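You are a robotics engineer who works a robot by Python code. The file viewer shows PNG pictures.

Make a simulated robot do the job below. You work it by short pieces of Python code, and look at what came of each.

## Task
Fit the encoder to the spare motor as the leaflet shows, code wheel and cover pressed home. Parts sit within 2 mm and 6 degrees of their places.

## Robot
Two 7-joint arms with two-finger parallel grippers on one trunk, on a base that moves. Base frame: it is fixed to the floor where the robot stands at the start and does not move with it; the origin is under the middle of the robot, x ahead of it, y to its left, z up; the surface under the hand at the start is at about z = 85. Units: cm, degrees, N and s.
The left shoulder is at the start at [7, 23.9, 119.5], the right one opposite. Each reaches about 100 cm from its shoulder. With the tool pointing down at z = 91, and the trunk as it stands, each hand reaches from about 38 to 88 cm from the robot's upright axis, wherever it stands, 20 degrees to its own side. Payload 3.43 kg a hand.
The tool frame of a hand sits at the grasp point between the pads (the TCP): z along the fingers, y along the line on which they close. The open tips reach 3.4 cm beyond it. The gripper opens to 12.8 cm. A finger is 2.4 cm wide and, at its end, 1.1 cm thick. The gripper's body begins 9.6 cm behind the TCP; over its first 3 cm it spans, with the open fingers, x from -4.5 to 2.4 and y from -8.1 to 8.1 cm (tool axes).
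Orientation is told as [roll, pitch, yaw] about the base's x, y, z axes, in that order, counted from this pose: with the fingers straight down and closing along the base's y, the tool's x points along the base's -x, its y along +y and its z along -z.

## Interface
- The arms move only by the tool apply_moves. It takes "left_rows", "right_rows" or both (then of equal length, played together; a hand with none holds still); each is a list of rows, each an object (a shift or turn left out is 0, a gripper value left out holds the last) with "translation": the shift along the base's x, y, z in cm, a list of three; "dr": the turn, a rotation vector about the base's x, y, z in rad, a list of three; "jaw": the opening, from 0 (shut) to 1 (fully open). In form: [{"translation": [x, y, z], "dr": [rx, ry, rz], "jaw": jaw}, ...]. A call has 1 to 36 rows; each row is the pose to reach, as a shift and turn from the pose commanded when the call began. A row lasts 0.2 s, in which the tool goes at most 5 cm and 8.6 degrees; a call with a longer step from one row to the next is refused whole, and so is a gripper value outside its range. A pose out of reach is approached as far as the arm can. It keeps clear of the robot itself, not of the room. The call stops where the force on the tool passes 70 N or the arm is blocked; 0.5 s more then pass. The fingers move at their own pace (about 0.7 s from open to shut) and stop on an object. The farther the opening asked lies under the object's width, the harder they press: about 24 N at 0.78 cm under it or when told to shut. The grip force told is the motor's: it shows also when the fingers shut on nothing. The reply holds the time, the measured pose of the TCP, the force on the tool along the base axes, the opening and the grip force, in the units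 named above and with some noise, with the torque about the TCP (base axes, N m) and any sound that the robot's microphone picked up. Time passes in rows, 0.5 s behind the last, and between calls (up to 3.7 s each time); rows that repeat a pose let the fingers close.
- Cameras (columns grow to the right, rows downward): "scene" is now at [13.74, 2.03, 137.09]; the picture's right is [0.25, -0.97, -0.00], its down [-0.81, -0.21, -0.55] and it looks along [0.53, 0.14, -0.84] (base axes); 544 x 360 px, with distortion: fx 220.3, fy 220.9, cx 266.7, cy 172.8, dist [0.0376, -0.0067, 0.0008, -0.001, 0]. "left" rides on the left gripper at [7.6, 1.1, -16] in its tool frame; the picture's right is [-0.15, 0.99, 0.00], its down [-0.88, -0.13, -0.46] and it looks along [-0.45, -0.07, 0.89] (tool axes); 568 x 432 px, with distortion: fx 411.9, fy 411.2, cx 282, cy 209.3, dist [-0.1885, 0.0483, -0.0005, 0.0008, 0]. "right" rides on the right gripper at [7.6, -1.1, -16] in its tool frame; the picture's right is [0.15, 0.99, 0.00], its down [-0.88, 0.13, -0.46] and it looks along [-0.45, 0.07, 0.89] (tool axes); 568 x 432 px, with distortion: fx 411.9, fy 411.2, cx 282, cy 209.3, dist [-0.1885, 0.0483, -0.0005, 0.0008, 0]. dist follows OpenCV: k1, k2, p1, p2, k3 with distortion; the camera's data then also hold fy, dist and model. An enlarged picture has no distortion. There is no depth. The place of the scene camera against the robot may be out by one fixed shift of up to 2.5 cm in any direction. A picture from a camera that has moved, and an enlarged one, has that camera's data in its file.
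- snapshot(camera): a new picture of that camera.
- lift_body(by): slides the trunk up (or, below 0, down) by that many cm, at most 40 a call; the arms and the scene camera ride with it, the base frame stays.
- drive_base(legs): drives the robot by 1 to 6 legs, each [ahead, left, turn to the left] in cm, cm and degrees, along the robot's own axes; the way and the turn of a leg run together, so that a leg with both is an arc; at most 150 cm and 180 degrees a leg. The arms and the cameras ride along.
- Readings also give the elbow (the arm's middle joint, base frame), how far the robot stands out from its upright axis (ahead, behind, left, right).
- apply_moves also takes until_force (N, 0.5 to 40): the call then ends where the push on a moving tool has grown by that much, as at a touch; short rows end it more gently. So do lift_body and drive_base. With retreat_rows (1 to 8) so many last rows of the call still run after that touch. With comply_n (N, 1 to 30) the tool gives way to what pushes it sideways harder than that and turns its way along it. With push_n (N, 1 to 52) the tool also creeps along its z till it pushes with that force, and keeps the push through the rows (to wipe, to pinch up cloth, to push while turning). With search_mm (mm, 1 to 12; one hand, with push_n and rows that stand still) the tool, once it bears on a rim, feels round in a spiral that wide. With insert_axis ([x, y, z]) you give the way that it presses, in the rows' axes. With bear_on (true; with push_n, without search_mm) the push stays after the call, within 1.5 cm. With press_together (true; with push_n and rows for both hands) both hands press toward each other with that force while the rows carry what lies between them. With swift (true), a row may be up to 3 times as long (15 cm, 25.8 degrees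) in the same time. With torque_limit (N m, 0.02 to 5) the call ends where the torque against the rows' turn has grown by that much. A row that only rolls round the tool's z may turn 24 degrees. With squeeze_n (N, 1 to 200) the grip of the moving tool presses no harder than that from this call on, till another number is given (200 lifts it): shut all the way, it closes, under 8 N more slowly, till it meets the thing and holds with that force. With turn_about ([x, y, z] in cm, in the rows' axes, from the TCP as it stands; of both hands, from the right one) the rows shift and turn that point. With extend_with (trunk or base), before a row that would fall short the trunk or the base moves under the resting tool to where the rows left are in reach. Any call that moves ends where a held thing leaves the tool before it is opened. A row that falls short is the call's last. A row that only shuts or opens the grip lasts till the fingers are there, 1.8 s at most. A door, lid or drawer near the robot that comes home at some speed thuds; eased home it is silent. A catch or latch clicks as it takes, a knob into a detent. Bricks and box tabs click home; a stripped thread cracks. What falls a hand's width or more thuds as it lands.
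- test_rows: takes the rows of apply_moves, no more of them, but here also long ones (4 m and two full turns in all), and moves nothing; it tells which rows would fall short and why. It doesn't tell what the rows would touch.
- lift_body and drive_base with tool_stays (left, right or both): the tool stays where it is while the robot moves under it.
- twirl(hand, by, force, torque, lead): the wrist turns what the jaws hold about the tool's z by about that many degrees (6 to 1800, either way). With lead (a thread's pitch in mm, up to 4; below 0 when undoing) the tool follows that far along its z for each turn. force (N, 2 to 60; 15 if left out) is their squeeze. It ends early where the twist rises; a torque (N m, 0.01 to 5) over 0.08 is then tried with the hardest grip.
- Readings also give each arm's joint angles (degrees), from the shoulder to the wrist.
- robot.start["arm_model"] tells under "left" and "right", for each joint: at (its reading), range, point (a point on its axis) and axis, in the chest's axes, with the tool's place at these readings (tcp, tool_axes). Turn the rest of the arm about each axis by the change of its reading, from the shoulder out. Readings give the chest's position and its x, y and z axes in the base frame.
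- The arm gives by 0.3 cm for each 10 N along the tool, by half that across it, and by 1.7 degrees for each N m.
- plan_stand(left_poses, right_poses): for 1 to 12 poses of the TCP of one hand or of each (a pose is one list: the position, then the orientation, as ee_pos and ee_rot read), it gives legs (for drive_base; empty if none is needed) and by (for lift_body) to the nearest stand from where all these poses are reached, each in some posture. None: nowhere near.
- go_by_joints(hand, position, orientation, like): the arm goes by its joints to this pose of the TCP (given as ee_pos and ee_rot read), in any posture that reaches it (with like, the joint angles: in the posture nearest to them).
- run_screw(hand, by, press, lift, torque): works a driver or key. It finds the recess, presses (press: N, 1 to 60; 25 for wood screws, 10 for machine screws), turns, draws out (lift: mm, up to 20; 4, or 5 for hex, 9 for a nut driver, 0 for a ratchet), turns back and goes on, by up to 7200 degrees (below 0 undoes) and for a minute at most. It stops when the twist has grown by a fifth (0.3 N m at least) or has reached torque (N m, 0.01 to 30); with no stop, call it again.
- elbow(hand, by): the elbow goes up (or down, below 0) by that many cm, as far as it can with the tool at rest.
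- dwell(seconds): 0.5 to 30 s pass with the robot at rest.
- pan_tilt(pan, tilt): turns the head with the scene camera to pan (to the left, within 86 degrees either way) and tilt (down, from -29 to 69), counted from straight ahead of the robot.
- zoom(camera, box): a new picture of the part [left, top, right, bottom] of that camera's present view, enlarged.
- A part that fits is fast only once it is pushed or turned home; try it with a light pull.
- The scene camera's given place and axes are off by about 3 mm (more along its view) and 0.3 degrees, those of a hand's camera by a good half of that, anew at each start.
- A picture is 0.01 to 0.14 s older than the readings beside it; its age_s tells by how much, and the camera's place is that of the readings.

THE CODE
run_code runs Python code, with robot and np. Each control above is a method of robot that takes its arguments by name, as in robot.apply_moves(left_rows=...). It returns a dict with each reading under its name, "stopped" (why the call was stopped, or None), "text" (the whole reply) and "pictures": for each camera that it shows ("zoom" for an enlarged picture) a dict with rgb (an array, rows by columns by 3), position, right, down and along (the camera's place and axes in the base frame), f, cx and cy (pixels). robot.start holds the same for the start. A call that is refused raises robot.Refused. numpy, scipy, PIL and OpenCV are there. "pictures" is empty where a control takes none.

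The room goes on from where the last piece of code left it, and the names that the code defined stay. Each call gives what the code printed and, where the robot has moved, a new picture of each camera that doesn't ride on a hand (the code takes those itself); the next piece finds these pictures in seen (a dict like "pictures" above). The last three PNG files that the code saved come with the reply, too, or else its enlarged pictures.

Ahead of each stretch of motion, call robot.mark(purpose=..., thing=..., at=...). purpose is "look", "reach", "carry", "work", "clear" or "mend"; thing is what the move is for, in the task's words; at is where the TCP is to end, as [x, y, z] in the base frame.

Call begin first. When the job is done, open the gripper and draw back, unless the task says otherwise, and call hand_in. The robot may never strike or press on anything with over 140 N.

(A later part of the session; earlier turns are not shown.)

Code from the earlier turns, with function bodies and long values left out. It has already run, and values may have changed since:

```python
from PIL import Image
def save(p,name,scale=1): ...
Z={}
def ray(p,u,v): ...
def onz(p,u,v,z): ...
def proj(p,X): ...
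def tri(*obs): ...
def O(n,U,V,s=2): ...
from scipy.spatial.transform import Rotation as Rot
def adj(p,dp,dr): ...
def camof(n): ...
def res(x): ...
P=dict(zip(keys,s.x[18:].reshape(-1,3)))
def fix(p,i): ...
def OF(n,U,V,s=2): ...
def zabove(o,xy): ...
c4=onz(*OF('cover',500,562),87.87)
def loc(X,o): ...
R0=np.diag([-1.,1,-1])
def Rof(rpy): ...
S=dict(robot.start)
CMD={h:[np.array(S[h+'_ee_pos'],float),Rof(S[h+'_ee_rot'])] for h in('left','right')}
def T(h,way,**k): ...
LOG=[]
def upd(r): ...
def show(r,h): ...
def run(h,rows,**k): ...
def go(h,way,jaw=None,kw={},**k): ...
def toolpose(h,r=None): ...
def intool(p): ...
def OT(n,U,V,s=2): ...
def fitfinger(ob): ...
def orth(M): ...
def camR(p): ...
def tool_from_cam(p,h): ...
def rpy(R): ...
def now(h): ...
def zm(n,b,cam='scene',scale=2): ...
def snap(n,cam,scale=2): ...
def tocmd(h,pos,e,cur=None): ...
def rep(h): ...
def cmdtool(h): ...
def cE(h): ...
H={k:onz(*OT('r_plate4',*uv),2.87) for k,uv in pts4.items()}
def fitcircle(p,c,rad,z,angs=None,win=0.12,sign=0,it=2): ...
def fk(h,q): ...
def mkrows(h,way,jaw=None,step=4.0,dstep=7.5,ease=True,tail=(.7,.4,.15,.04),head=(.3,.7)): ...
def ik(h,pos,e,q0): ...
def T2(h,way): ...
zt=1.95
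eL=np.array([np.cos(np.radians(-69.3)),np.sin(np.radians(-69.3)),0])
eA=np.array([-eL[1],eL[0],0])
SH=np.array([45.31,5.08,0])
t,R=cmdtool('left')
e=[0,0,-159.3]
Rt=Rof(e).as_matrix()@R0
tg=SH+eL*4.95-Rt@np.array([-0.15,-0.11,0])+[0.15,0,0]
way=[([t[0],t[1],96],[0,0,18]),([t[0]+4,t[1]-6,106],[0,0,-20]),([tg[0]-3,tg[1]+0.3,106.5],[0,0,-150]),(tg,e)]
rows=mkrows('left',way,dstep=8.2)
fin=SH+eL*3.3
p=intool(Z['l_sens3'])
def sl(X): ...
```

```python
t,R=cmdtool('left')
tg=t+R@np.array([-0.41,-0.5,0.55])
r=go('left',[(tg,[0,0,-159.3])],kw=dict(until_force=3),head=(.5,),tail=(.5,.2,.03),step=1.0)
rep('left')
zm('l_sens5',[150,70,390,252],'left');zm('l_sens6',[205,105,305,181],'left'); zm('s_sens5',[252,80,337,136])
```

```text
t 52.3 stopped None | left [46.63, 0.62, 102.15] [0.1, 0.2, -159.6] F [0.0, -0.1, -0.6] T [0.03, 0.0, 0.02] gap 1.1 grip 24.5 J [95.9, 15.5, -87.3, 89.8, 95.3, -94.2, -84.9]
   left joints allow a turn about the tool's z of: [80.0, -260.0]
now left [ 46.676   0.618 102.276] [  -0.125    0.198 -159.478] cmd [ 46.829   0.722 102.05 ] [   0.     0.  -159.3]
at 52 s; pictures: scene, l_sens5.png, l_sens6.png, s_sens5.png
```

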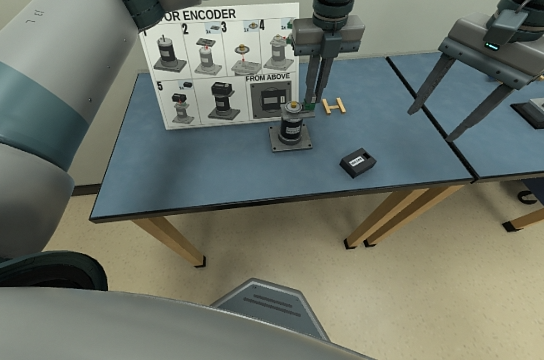

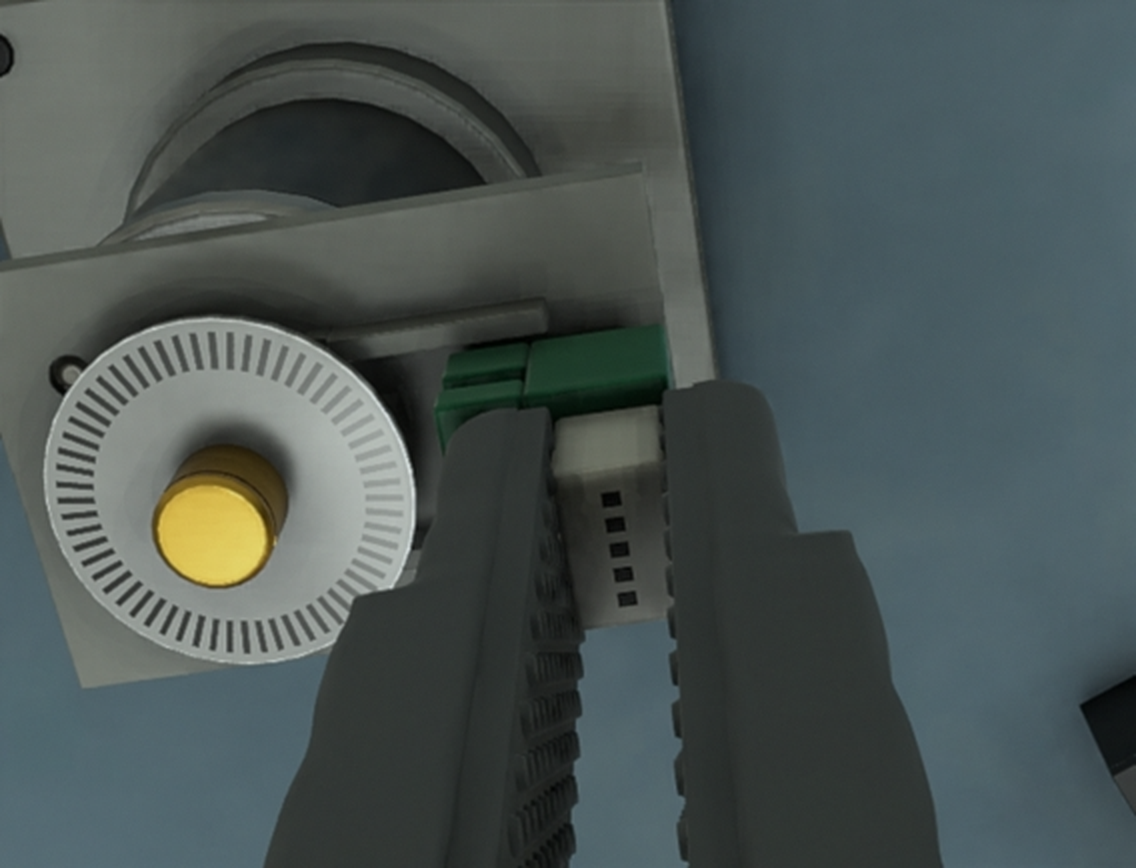

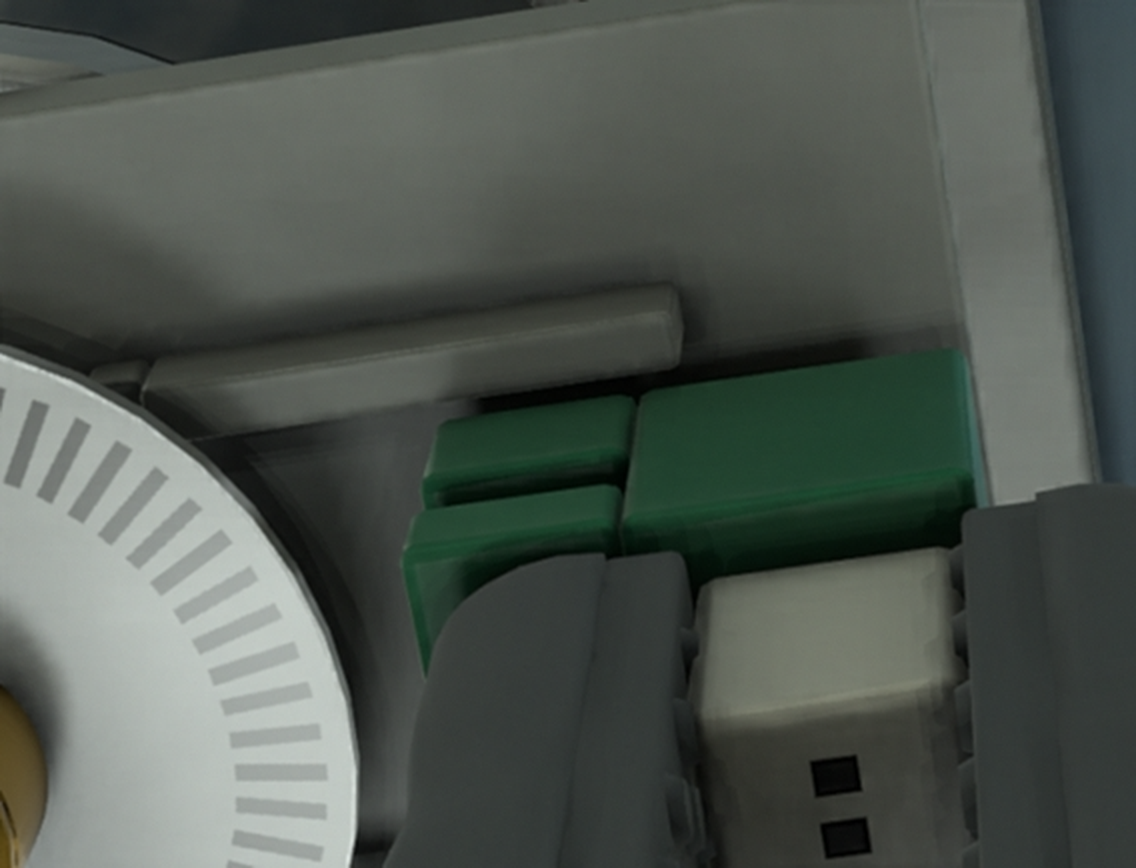

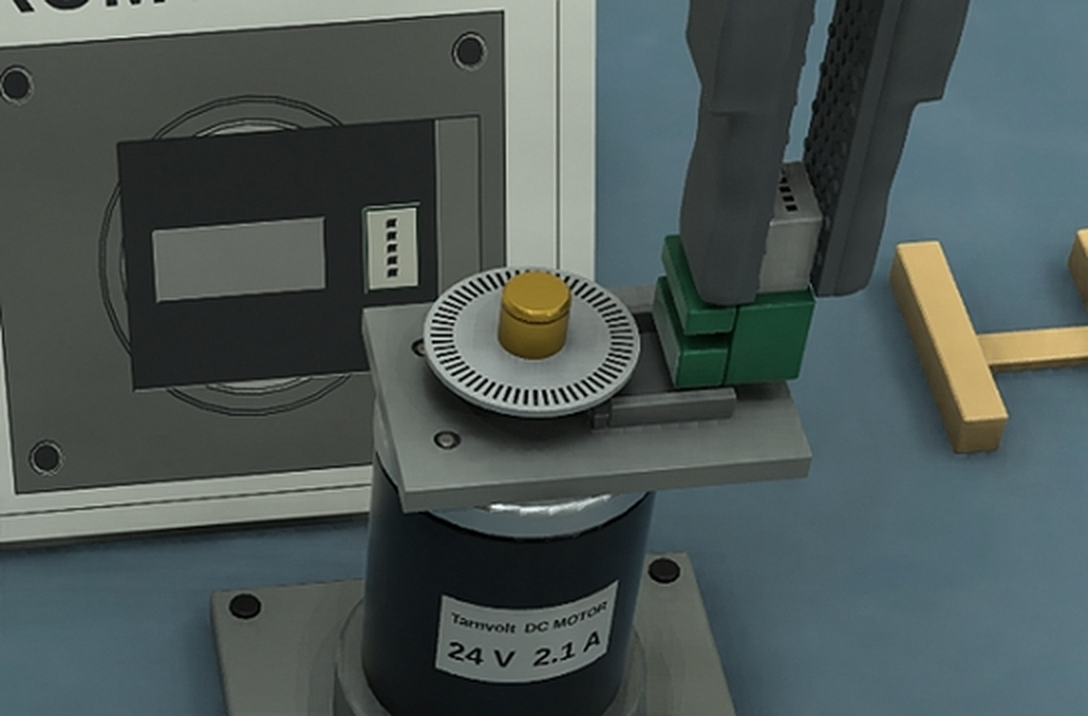

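```python
def crop(n,box,k,out,gain=1.8):
    a=Z[n]['rgb'][box[1]//2:box[3]//2,box[0]//2:box[2]//2].astype(float)*gain
    Image.fromarray(np.clip(a,0,255).astype('uint8')).resize(((box[2]-box[0])*k,(box[3]-box[1])*k),Image.BICUBIC).save(out)
crop('s_sens5',[630,280,830,440],5,'c1.png'); crop('l_sens6',[400,260,740,480],3,'c2.png',2.2)
p=intool(Z['l_sens5'])
for z in(4.5,4.6,4.7):
    c0=onz(*OT('l_sens5',230,490),z)
    print(z,fitcircle(p,c0[:2],2.19,z,angs=np.r_[np.arange(-170,100,3)],sign=-1,win=.12))
for z in(5.3,5.4,5.5): print('rail',z,onz(*OT('l_sens6',670,368),z),onz(*OT('l_sens6',200,438),z),'outer',onz(*OT('l_sens6',660,309),z))
for z in(5.15,5.25,5.35): print('sens',z,onz(*OT('l_sens6',445,419),z),onz(*OT('l_sens6',945,349),z))
```

```text
4.5 (array([ 0.11 , -4.726]), np.float64(2.179636969890596), np.float64(0.0026762303757572603))
4.6 (array([ 0.073, -4.755]), np.float64(2.190257349687088), np.float64(0.0027187930638998825))
4.7 (array([ 0.037, -4.783]), np.float64(2.201059959892519), np.float64(0.003131299147157929))
rail 5.3 [ 1.307 -0.821  5.3  ] [ 1.3   -3.121  5.3  ] outer [ 1.599 -0.819  5.3  ]
rail 5.4 [ 1.278 -0.83   5.4  ] [ 1.271 -3.141  5.4  ] outer [ 1.571 -0.828  5.4  ]
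rail 5.5 [ 1.248 -0.839  5.5  ] [ 1.241 -3.161  5.5  ] outer [ 1.543 -0.837  5.5  ]
sens 5.15 [ 1.263 -1.913  5.15 ] [1.249 0.499 5.15 ]
sens 5.25 [ 1.233 -1.927  5.25 ] [1.219 0.496 5.25 ]
sens 5.35 [ 1.203 -1.942  5.35 ] [1.189 0.493 5.35 ]
at 52 s; pictures: c1.png, c2.png
```

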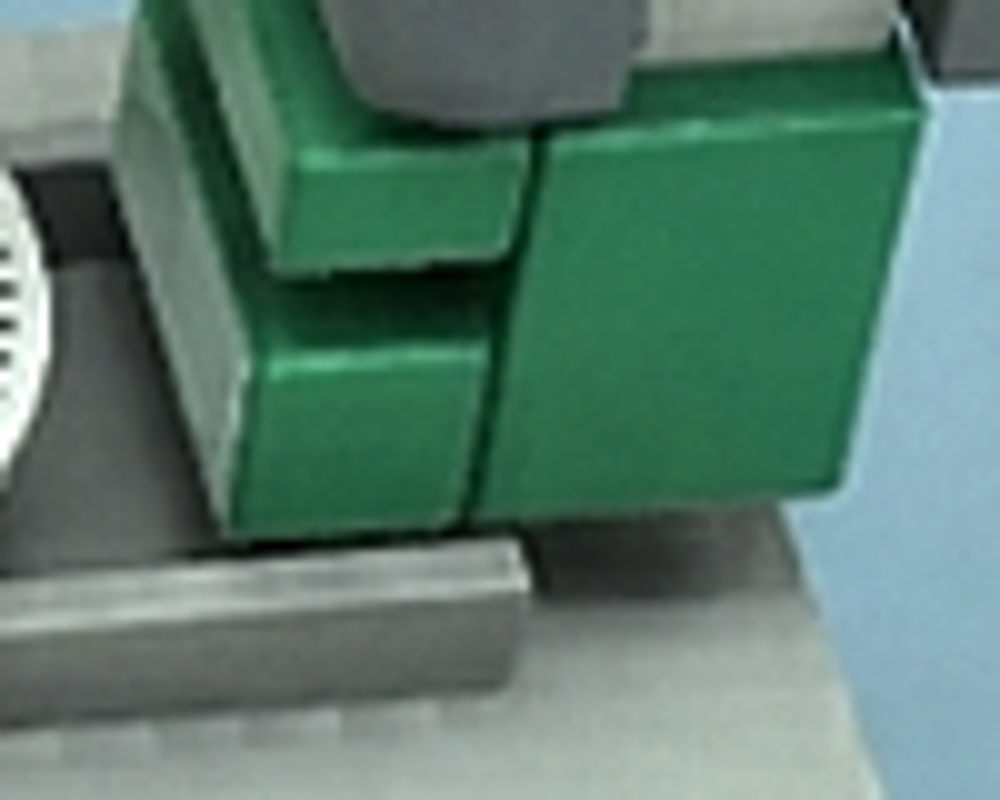

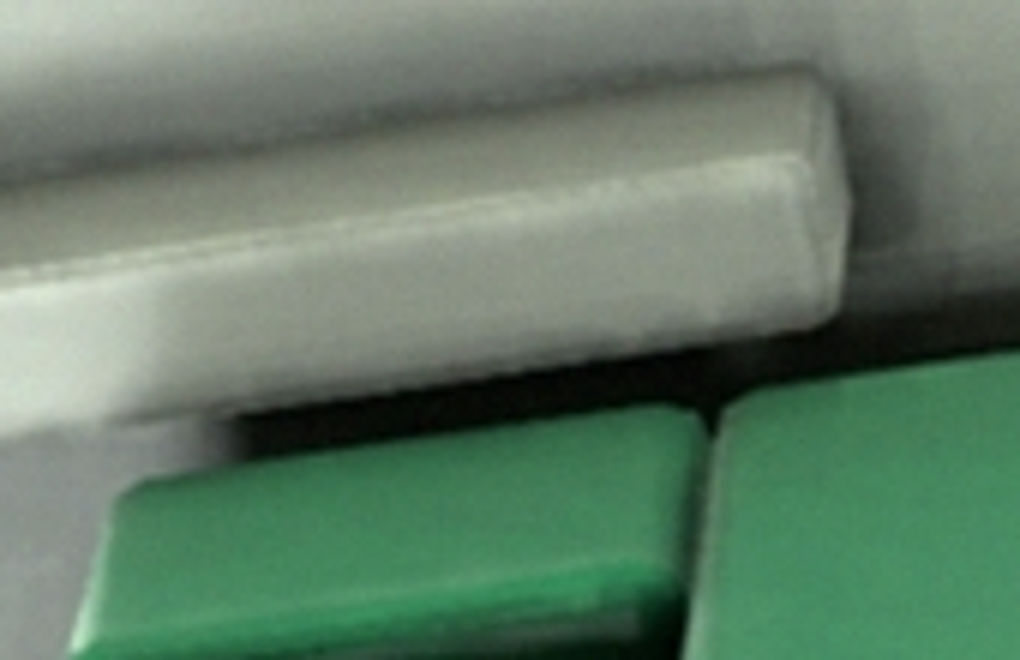

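```python
t,R=cmdtool('left')
d=R@np.array([0.01,0,0])
rows=[{'translation':[float(d[0]),float(d[1]),z]} for z in(-0.1,-0.22,-0.36,-0.5,-0.6,-0.68,-0.75,-0.82)]
base=CMD['left'][0].copy(); rb=CMD['left'][1]
r=run('left',rows,until_force=3)
t1,_=rep('left')
if r['stopped']: CMD['left']=[np.array([base[0]+d[0],base[1]+d[1],(t1[2]+r['left_ee_pos'][2])/2-0.17]),rb]
zm('l_sens7',[205,105,305,181],'left'); zm('s_sens6',[252,80,337,136])
```

```text
t 54.7 stopped stopped in row 8 (left hand): the force on the tool changed by as much as was asked; the commanded pose now lies on the row's line, as far along as the tool got | left [46.67, 0.64, 101.68] [0.0, 0.2, -159.5] F [0.9, -0.4, 0.0] T [0.02, 0.0, -0.04] gap 1.1 grip 24.0 J [95.4, 15.5, -87.4, 90.0, 94.8, -94.0, -84.8]
   left joints allow a turn about the tool's z of: [80.0, -260.0] | stopped in row 8 (left hand): the force on the tool changed by as much as was asked; the commanded pose now lies on the row's line, as far along as the tool got
now left [ 46.508   0.683 101.553] [  -0.072    0.135 -159.361] cmd [ 46.67   0.64 101.68] [   0.     0.2 -159.5]
at 55 s; pictures: scene, l_sens7.png, s_sens6.png
```

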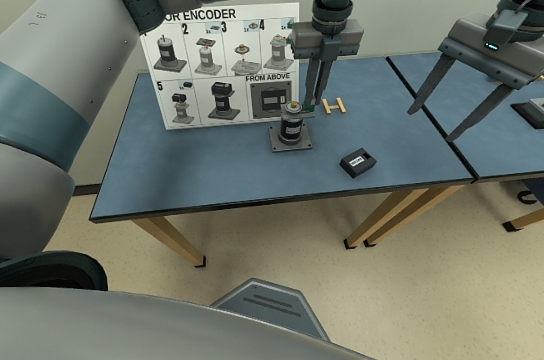

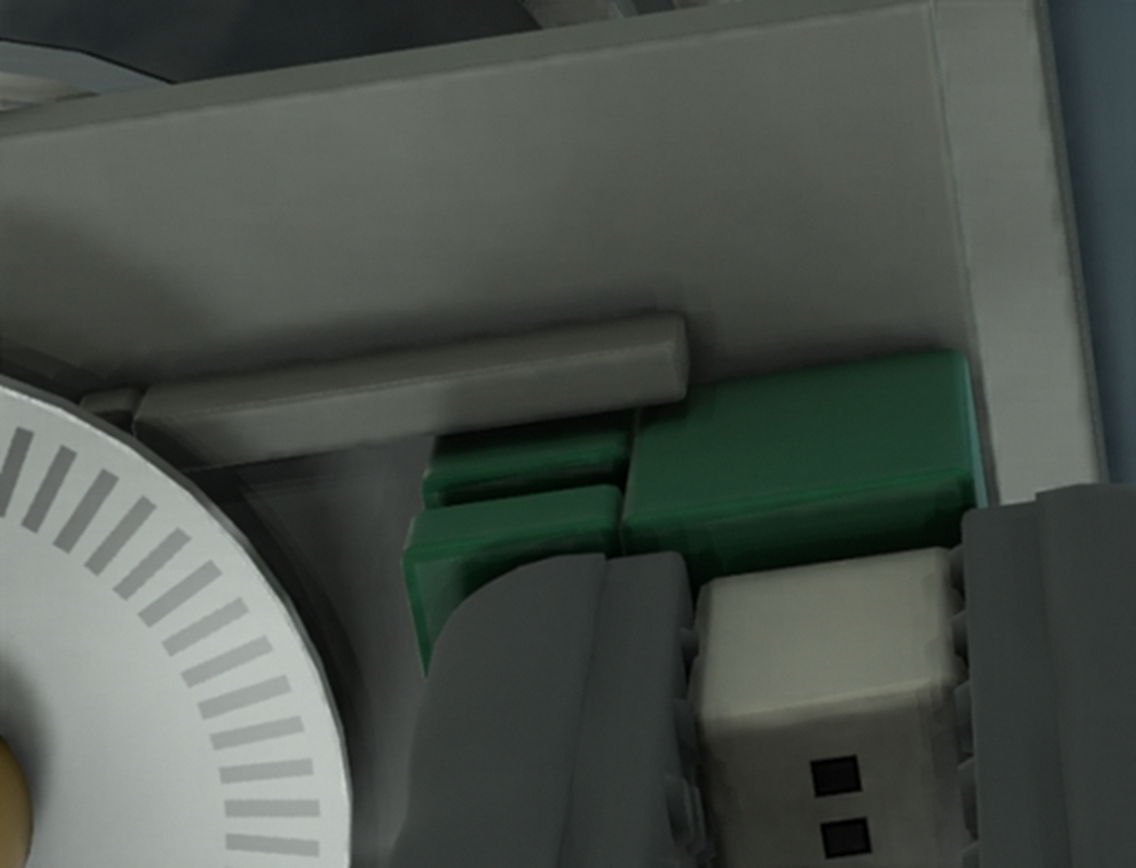

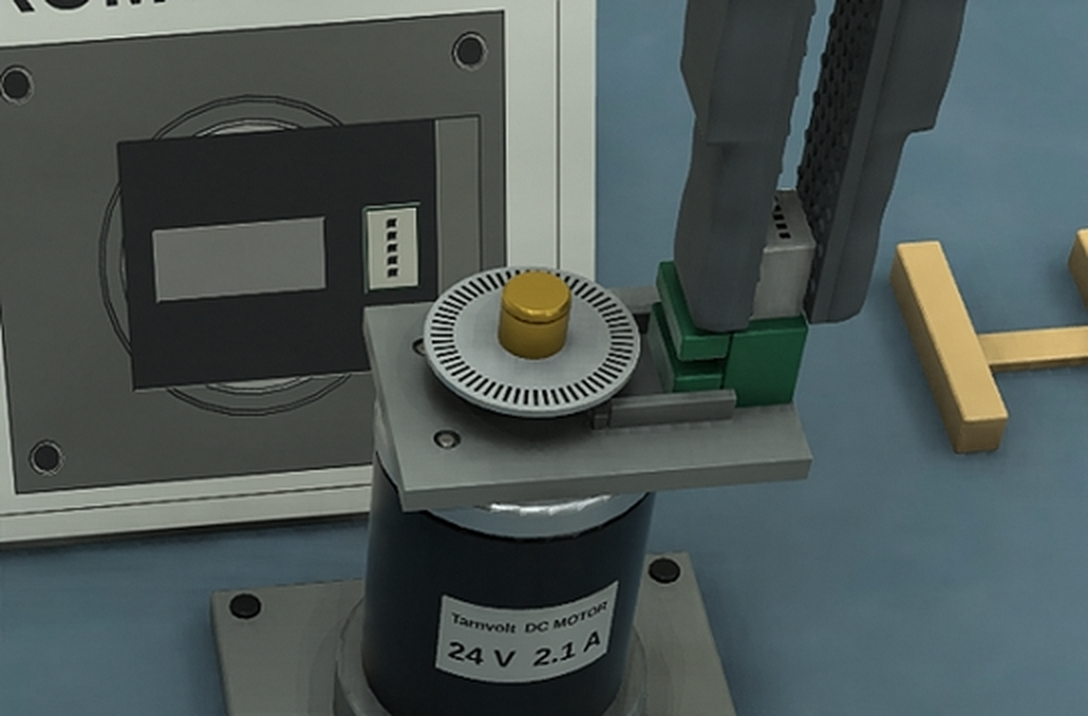

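```python
fin=SH+eL*3.3
robot.mark(purpose='work',thing='sensor module',at=[float(fin[0]),float(fin[1]),101.6])
rows=[{'translation':[float(x) for x in -eL*s_]} for s_ in(0.15,0.35,0.55,0.75,0.95,1.12,1.26,1.38,1.48,1.58,1.66)]
base=CMD['left'][0].copy(); rb=CMD['left'][1]
r=run('left',rows,until_force=4)
t1,_=rep('left')
if r['stopped']: CMD['left']=[base-eL*1.4,rb]
zm('l_sens8',[170,85,370,237],'left'); zm('s_sens7',[252,80,337,136])
p=intool(Z['l_sens8'])
print(fitcircle(p,[0.05,-3.37],2.19,4.05,angs=np.r_[np.arange(-150,20,3)],sign=-1,win=.2,it=3))
```

```text
t 57.7 stopped stopped in row 11 (left hand): the force on the tool changed by as much as was asked; the commanded pose now lies on the row's line, as far along as the tool got | left [46.15, 2.01, 101.57] [0.3, 0.1, -159.5] F [2.0, -2.8, -1.0] T [-0.13, -0.08, 0.02] gap 1.1 grip 23.8 J [95.2, 17.8, -87.0, 92.7, 94.7, -93.9, -84.3]
   left joints allow a turn about the tool's z of: [80.0, -260.0] | stopped in row 11 (left hand): the force on the tool changed by as much as was asked; the commanded pose now lies on the row's line, as far along as the tool got
now left [ 46.034   2.086 101.617] [   0.301    0.131 -159.373] cmd [ 46.15   2.01 101.57] [   0.3    0.1 -159.5]
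(array([ 0.097, -3.308]), np.float64(2.201363803175289), np.float64(0.0013196677168489934))
at 58 s; pictures: scene, l_sens8.png, s_sens7.png
```

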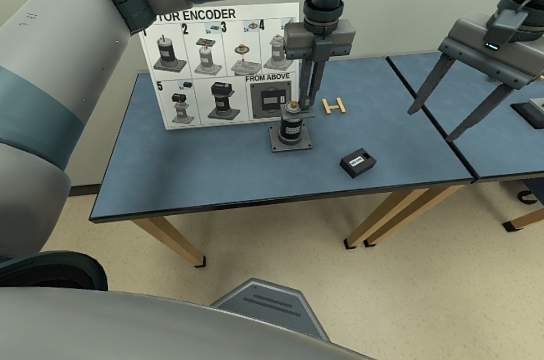

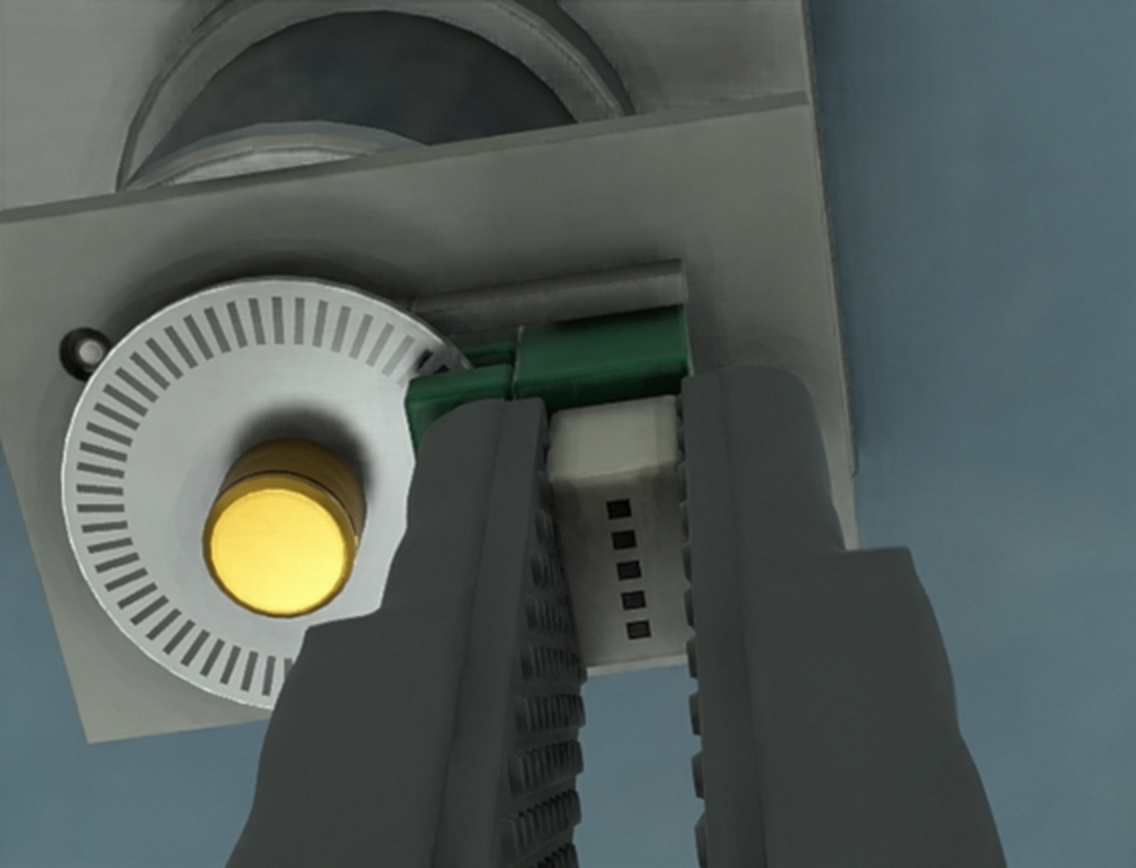

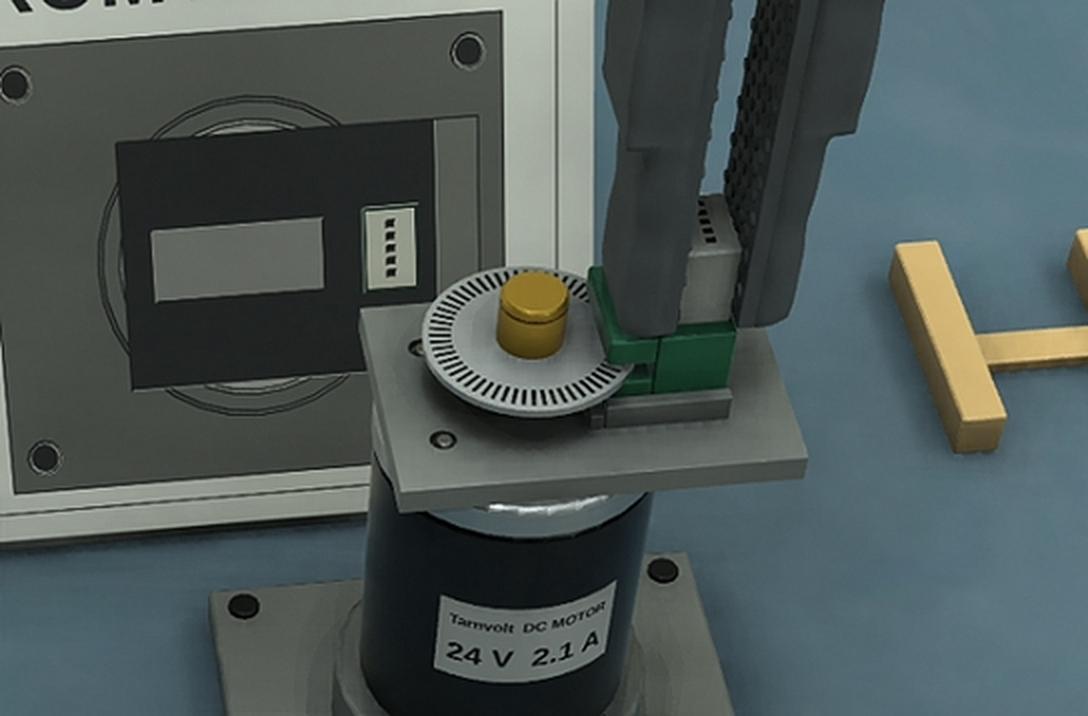

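```python
def both(lrows,rrows,**k):
    n=max(len(lrows),len(rrows))
    lrows=lrows+[lrows[-1]]*(n-len(lrows)); rrows=rrows+[rrows[-1]]*(n-len(rrows))
    r=robot.apply_moves(left_rows=lrows,right_rows=rrows,**k);upd(r);LOG.append(r)
    for h,rows in(('left',lrows),('right',rrows)):
        if r['stopped'] is None: CMD[h]=[CMD[h][0]+np.array(rows[-1].get('translation',[0,0,0])),Rot.from_rotvec(rows[-1].get('dr',[0,0,0]))*CMD[h][1]]
        else: CMD[h]=[np.array(r[h+'_ee_pos'],float),Rof(r[h+'_ee_rot'])]
        show(r,h)
    return r
rep('right')
t,R=cmdtool('left')
robot.mark(purpose='clear',thing='sensor module',at=[30.,28.,115.])
r=run('left',[{'jaw':0.15}])
e=[0,0,-159.3]
r=go('left',[([t[0],t[1],106],e)],step=2.2,head=(.4,),tail=(.8,))
zm('s_sens8',[252,80,337,136])
cc=(P['c1']+c4)/2;print(cc)
robot.mark(purpose='reach',thing='cover',at=[float(cc[0]),float(cc[1]),89.4])
lr=mkrows('left',[([t[0]-2,t[1]+3,111],e),([30,28,115],[0,0,-130])],tail=(.7,.3),head=(.6,))
rr=mkrows('right',[([cc[0],cc[1]-1.5,99],[0,0,-44.8]),([cc[0],cc[1],93.5],[0,0,-44.8])],jaw=0.6,step=2.5)
print(len(lr),len(rr))
r=both(lr,rr)
rep('right')
zm('r_cover1',[170,55,410,255],'right')
```

```text
now right [ 39.975 -24.218 105.857] [  0.011   0.098 -45.123] cmd [ 40.094 -24.127 105.832] [  0.    0.  -45.1]
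t 58.6 stopped None | left [46.08, 2.02, 101.51] [-0.1, 0.1, -159.3] F [-0.2, 1.0, -0.2] T [0.0, -0.01, 0.01] gap 1.88 grip 0.1 J [95.2, 17.4, -87.2, 92.3, 94.8, -94.2, -84.3]
   left joints allow a turn about the tool's z of: [80.0, -260.0]
t 59.6 stopped None | left [46.14, 2.21, 106.08] [0.0, 0.1, -159.3] F [-0.6, 0.2, 0.3] T [0.0, 0.0, -0.02] gap 1.88 grip 0.0 J [98.2, 17.1, -84.8, 90.7, 97.7, -97.5, -85.1]
   left joints allow a turn about the tool's z of: [80.0, -260.0]
[ 39.802 -14.909  87.87 ]
10 11
t 63.2 stopped None | left [29.76, 28.24, 115.28] [0.2, -0.2, -130.3] F [0.5, -0.5, -0.1] T [-0.06, -0.04, -0.04] gap 1.88 grip 0.0 J [110.4, 56.1, -78.8, 123.5, 115.7, -106.1, -58.0]
   left joints allow a turn about the tool's z of: [110.0, -240.0] | right joints allow a turn about the tool's z of: [230.0, -110.0]
t 63.2 stopped None | right [39.71, -14.99, 93.59] [-0.1, 0.1, -45.1] F [-0.6, -0.3, -0.2] T [0.01, 0.04, 0.0] gap 7.65 grip 0.1 J [89.0, 36.7, -90.3, 113.4, -91.1, 89.5, -58.2]
   left joints allow a turn about the tool's z of: [110.0, -240.0] | right joints allow a turn about the tool's z of: [230.0, -110.0]
now right [ 39.804 -14.967  93.552] [ -0.069   0.128 -45.115] cmd [ 39.802 -14.909  93.5  ] [  0.    0.  -44.8]
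at 63 s; pictures: scene, s_sens8.png, r_cover1.png
```

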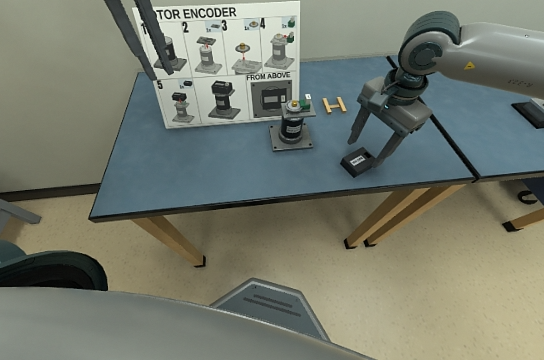

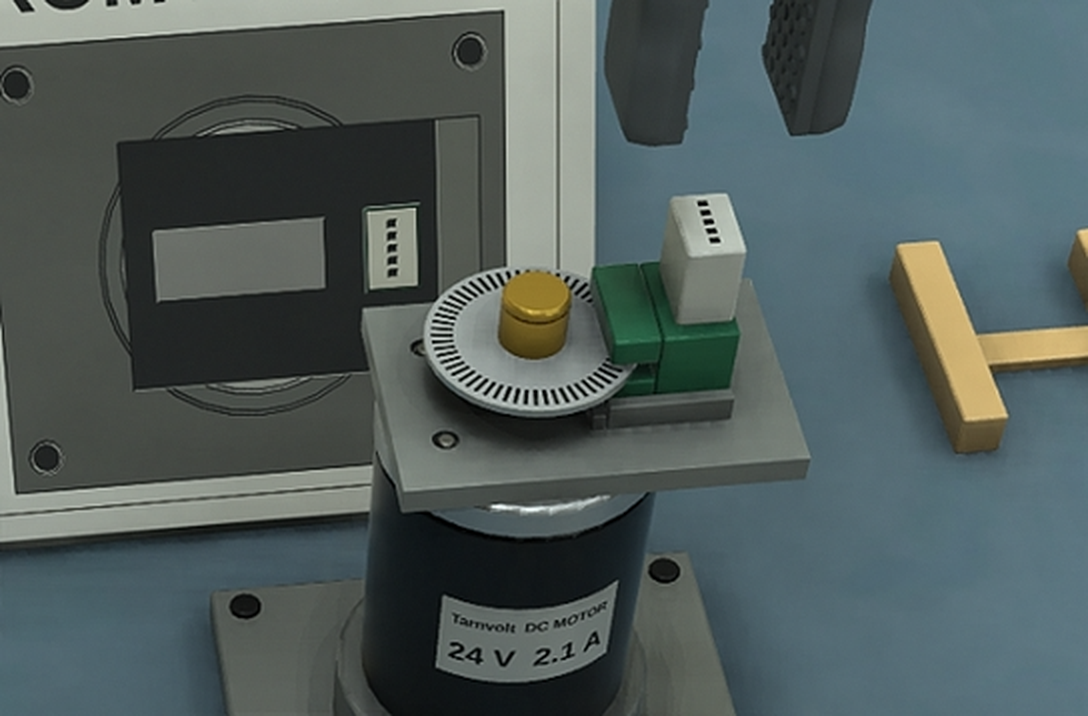

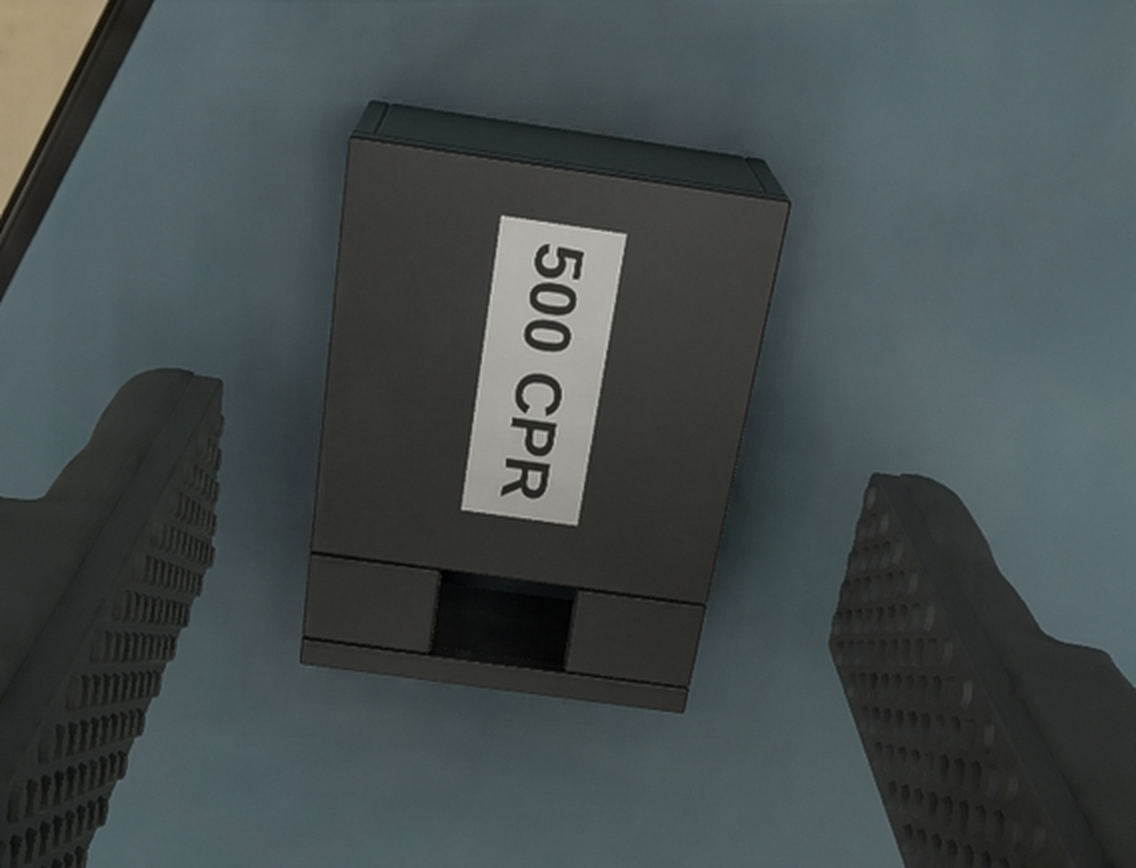

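```python
cv_=dict(LN=(349,137),LF=(791,202),RF=(685,713),RN=(300,662),wLN=(441,569),wLF=(578,589),wRF=(567,671),wRN=(432,653))
for z in(5.6,5.75):
    C={k:onz(*OT('r_cover1',*uv),z) for k,uv in cv_.items()}
    print(z,{k:np.round(v[:2],3).tolist() for k,v in C.items()})
    print('wid',np.linalg.norm(C['LN']-C['LF']),np.linalg.norm(C['RN']-C['RF']),'len',np.linalg.norm(C['LN']-C['RN']),np.linalg.norm(C['LF']-C['RF']),'centre',(C['LN']+C['LF']+C['RN']+C['RF'])/4)
print(onz(*OT('r_cover1',370,99),5.7+2.87),onz(*OT('r_cover1',766,159),5.7+2.87))
for uv in[(672,196),(725,193),(747,253),(685,256),(709,222)]: print('plug',sl(onz(*OF('s_sens8',*uv),99.55)))
```

```text
5.6 {'LN': [3.6, -2.787], 'LF': [3.627, 2.715], 'RF': [-3.654, 2.761], 'RN': [-3.648, -2.764], 'wLN': [-1.936, -0.972], 'wLF': [-1.957, 0.936], 'wRF': [-3.235, 0.984], 'wRN': [-3.233, -0.939]}
wid 5.501592783332143 5.525315397677793 len 7.247890201842444 7.28080897131796 centre [-0.019 -0.019  5.6  ]
5.75 {'LN': [3.572, -2.798], 'LF': [3.599, 2.742], 'RF': [-3.732, 2.788], 'RN': [-3.726, -2.776], 'wLN': [-2.003, -0.971], 'wLF': [-2.023, 0.95], 'wRF': [-3.31, 0.998], 'wRN': [-3.309, -0.938]}
wid 5.53979828877195 5.563685643495002 len 7.298222772688572 7.33137014472989 centre [-0.072 -0.011  5.75 ]
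[ 3.596 -2.783  8.57 ] [3.608 2.768 8.57 ]
plug [ 2.823  1.207 99.55 ]
plug [ 3.897  1.178 99.55 ]
plug [ 3.926 -0.671 99.55 ]
plug [ 2.695 -0.621 99.55 ]
plug [ 3.386  0.336 99.55 ]
at 63 s; pictures: none, as the robot has not moved
```

```python
t,R=cmdtool('right')
tg=t+R@np.array([-0.1,-0.075,0]);tg[2]=89.45
robot.mark(purpose='reach',thing='cover',at=[float(x) for x in tg])
r=go('right',[(tg,[0,0,-44.6])],jaw=0.55,step=1.5,kw=dict(until_force=5),head=(.6,),tail=(.6,.25,.06))
assert r['stopped'] is None
r=run('right',[{'jaw':0.0}])
zm('r_cover2',[150,65,420,270],'right')
assert 5.2<S['right_finger_gap']<5.7
t,R=cmdtool('right');e=[0,0,-69.3];Rt=Rof(e).as_matrix()@R0
# window about 2.52 behind the TCP; start 0.25 cm toward the free end
tg=np.array([45.28,4.98,0])+eL*(3.25+0.25)-Rt@np.array([-2.52,0.06,0]);tg[2]=89.45+11.0+3.55+0.5;print(tg)
robot.mark(purpose='carry',thing='cover',at=[float(tg[0]),float(tg[1]),100.45])
r=go('right',[([t[0],t[1],96],[0,0,-46]),([t[0]+1.5,t[1]+4,106],[0,0,-58]),([tg[0]-0.5,tg[1]-2,106.2],e),(tg,e)],step=3.5)
rep('right')
zm('r_cover3',[150,65,420,270],'right'); zm('s_cover3',[250,72,335,128])
```

```text
t 65.4 stopped None | right [39.69, -15.08, 89.52] [-0.2, 0.3, -44.5] F [-0.4, 0.7, 0.0] T [-0.03, 0.01, -0.03] gap 7.06 grip 0.0 J [85.4, 36.9, -91.9, 113.0, -95.2, 87.1, -59.1]
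   right joints allow a turn about the tool's z of: [230.0, -110.0]
t 66.6 stopped None | right [39.66, -15.05, 89.54] [0.0, 0.1, -44.6] F [0.8, 0.0, 0.3] T [-0.02, -0.02, 0.0] gap 5.52 grip 23.3 J [85.4, 36.9, -92.0, 113.2, -95.4, 87.1, -58.9]
   right joints allow a turn about the tool's z of: [230.0, -110.0]
[ 45.57    4.042 104.5  ]
t 69.5 stopped None | right [45.42, 4.11, 104.57] [0.1, -0.1, -69.2] F [0.0, 0.2, -1.0] T [0.0, 0.02, 0.04] gap 5.52 grip 23.7 J [98.2, 9.9, -86.2, 86.7, -82.4, 95.4, -33.3]
   right joints allow a turn about the tool's z of: [210.0, -130.0]
now right [ 45.268   3.972 104.689] [ -0.05    0.077 -69.191] cmd [ 45.57    4.042 104.5  ] [  0.    0.  -69.3]
at 70 s; pictures: scene, r_cover2.png, r_cover3.png, s_cover3.png
```

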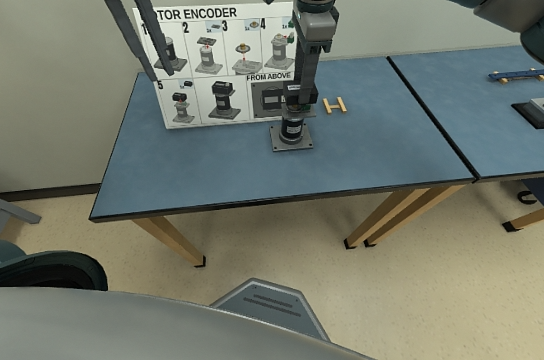

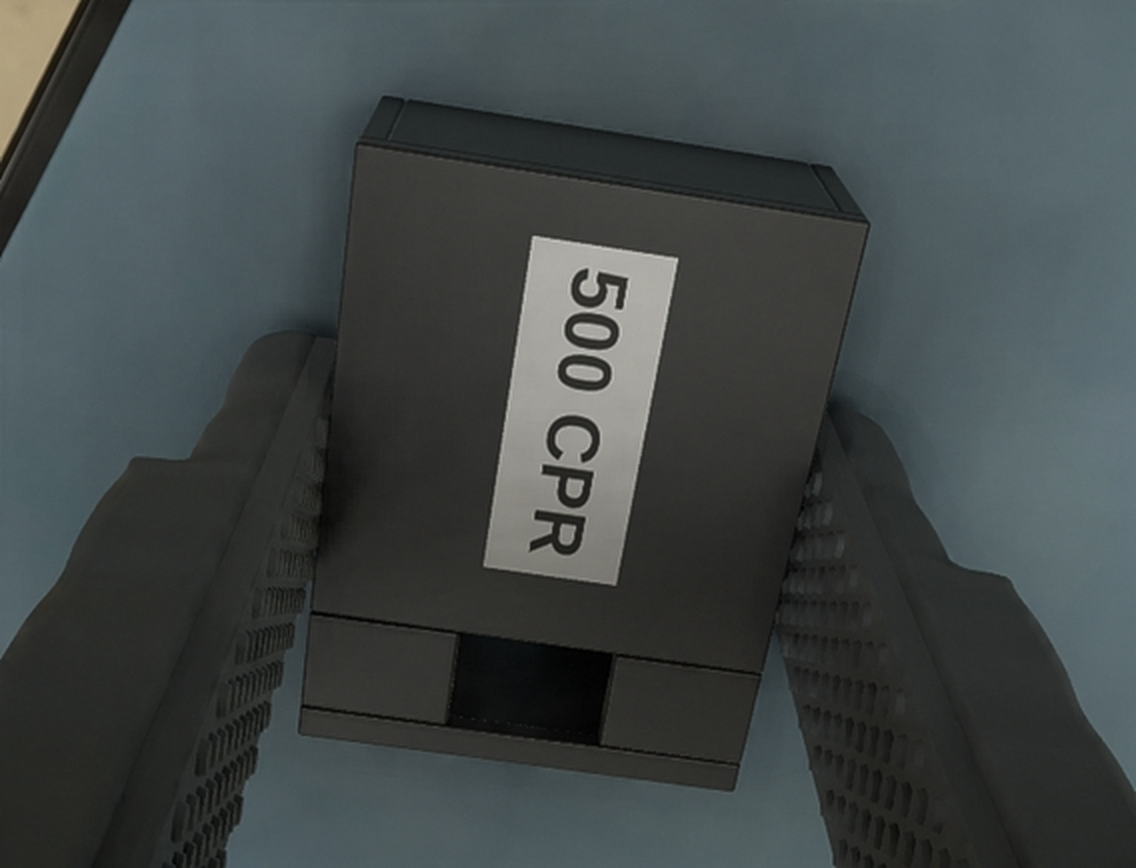

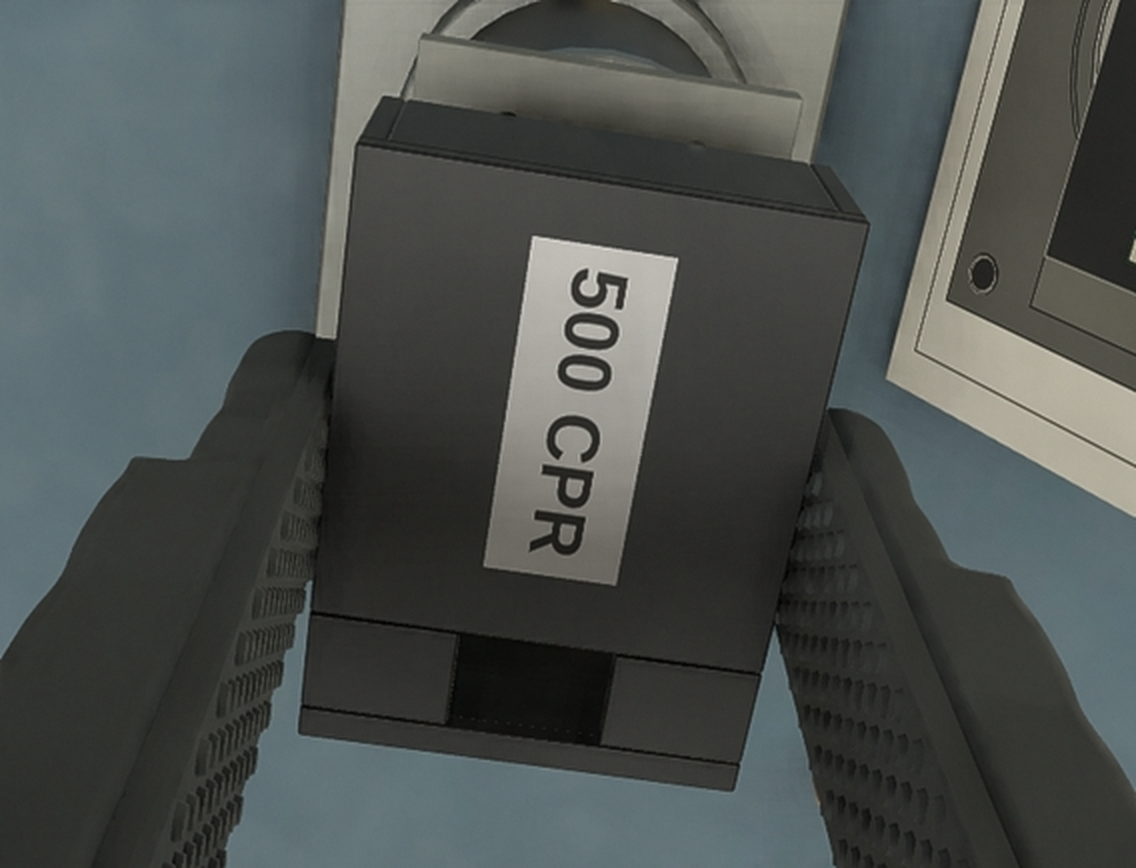

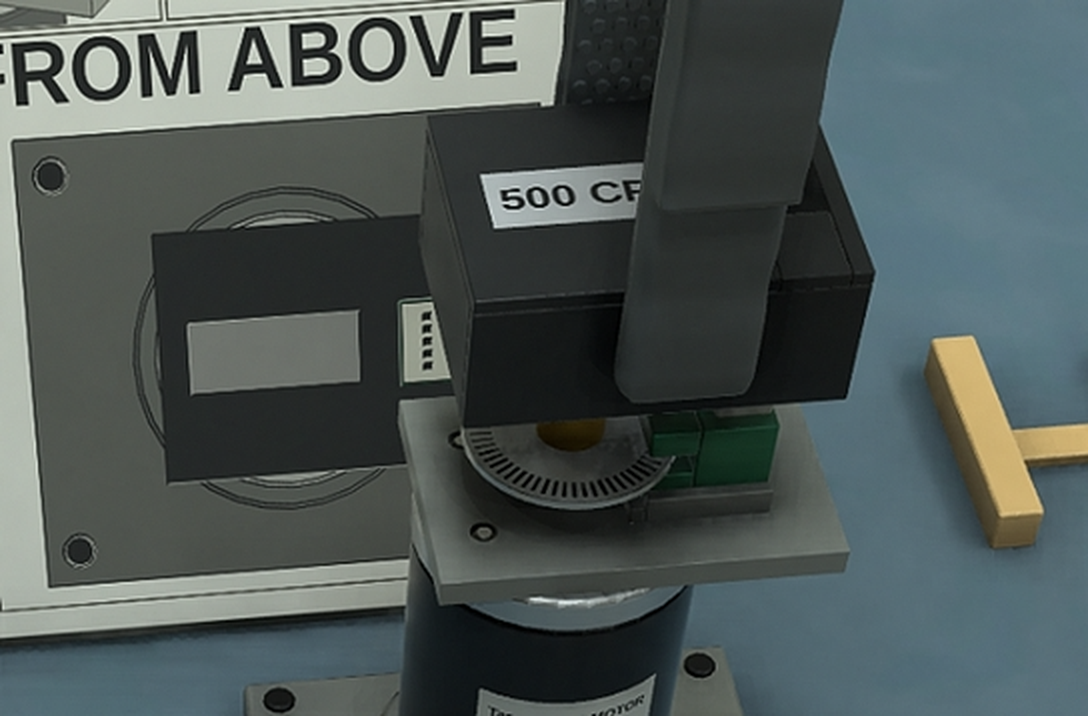

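```python
zm('r_cover4',[225,65,365,171],'right')
cv3=dict(LN=(356,143),LF=(870,223),RF=(735,792),RN=(298,733),wLN=(459,632),wLF=(614,655),wRF=(601,746),wRN=(448,724))
for z in(1.55,1.65):
    C={k:onz(*OT('r_cover3',*uv),z) for k,uv in cv3.items()}
    print(z,{k:np.round(v[:2],3).tolist() for k,v in C.items()})
    print('wid',np.linalg.norm(C['LN']-C['LF']),np.linalg.norm(C['RN']-C['RF']),'len',np.linalg.norm(C['LN']-C['RN']),np.linalg.norm(C['LF']-C['RF']))
    print('bottom',onz(*OT('r_cover3',382,95),z+2.87),onz(*OT('r_cover3',832,166),z+2.87))
for z in(8.3,8.5,8.7):
    a=onz(*OT('r_cover3',420,40),z);b=onz(*OT('r_cover3',802,99),z);print(z,a,b,(a+b)/2,np.linalg.norm(a-b))
print('scene plate',[sl(onz(*OF('s_cover3',*uv),96.0)) for uv in[(440,586),(849,552),(399,402)]])
for z in(100.0,100.1,100.2): print(z,[sl(onz(*OF('s_cover3',*uv),z)) for uv in[(464,428),(848,399)]],[sl(onz(*OF('s_cover3',*uv),z+2.87)) for uv in[(474,302),(875,273),(427,116)]])
```

```text
1.55 {'LN': [3.828, -2.654], 'LF': [3.798, 2.823], 'RF': [-3.47, 2.81], 'RN': [-3.413, -2.703], 'wLN': [-1.719, -0.904], 'wLF': [-1.755, 0.983], 'wRF': [-3.048, 1.032], 'wRN': [-3.011, -0.884]}
wid 5.477273528924673 5.513160716684889 len 7.240603474351495 7.2679498572392385
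bottom [ 3.817 -2.653  4.42 ] [3.788 2.846 4.42 ]
1.65 {'LN': [3.806, -2.663], 'LF': [3.777, 2.845], 'RF': [-3.533, 2.832], 'RN': [-3.475, -2.712], 'wLN': [-1.772, -0.903], 'wLF': [-1.808, 0.994], 'wRF': [-3.108, 1.044], 'wRN': [-3.072, -0.883]}
wid 5.5084830647020215 5.544574737862581 len 7.281860474205352 7.309362676938611
bottom [ 3.798 -2.661  4.52 ] [3.769 2.865 4.52 ]
8.3 [ 3.919 -2.496  8.3  ] [3.92  2.965 8.3  ] [3.92  0.234 8.3  ] 5.461128966209285
8.5 [ 3.889 -2.508  8.5  ] [3.89  2.999 8.5  ] [3.889 0.245 8.5  ] 5.5060765297171805
8.7 [ 3.859 -2.519  8.7  ] [3.86  3.032 8.7  ] [3.859 0.256 8.7  ] 5.551024093225074
scene plate [array([-3.044, -2.826, 96.   ]), array([ 5.353, -2.776, 96.   ]), array([-3.022,  2.762, 96.   ])]
100.0 [array([ -2.884,  -2.904, 100.   ]), array([  4.521,  -2.901, 100.   ])] [array([ -2.934,  -2.95 , 102.87 ]), array([  4.45 ,  -2.949, 102.87 ]), array([ -2.915,   2.582, 102.87 ])]
100.1 [array([ -2.911,  -3.022, 100.1  ]), array([  4.473,  -3.018, 100.1  ])] [array([ -2.964,  -3.078, 102.97 ]), array([  4.398,  -3.076, 102.97 ]), array([ -2.945,   2.437, 102.97 ])]
100.2 [array([ -2.938,  -3.14 , 100.2  ]), array([  4.425,  -3.136, 100.2  ])] [array([ -2.994,  -3.206, 103.07 ]), array([  4.346,  -3.204, 103.07 ]), array([ -2.974,   2.293, 103.07 ])]
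at 70 s; pictures: r_cover4.png
```

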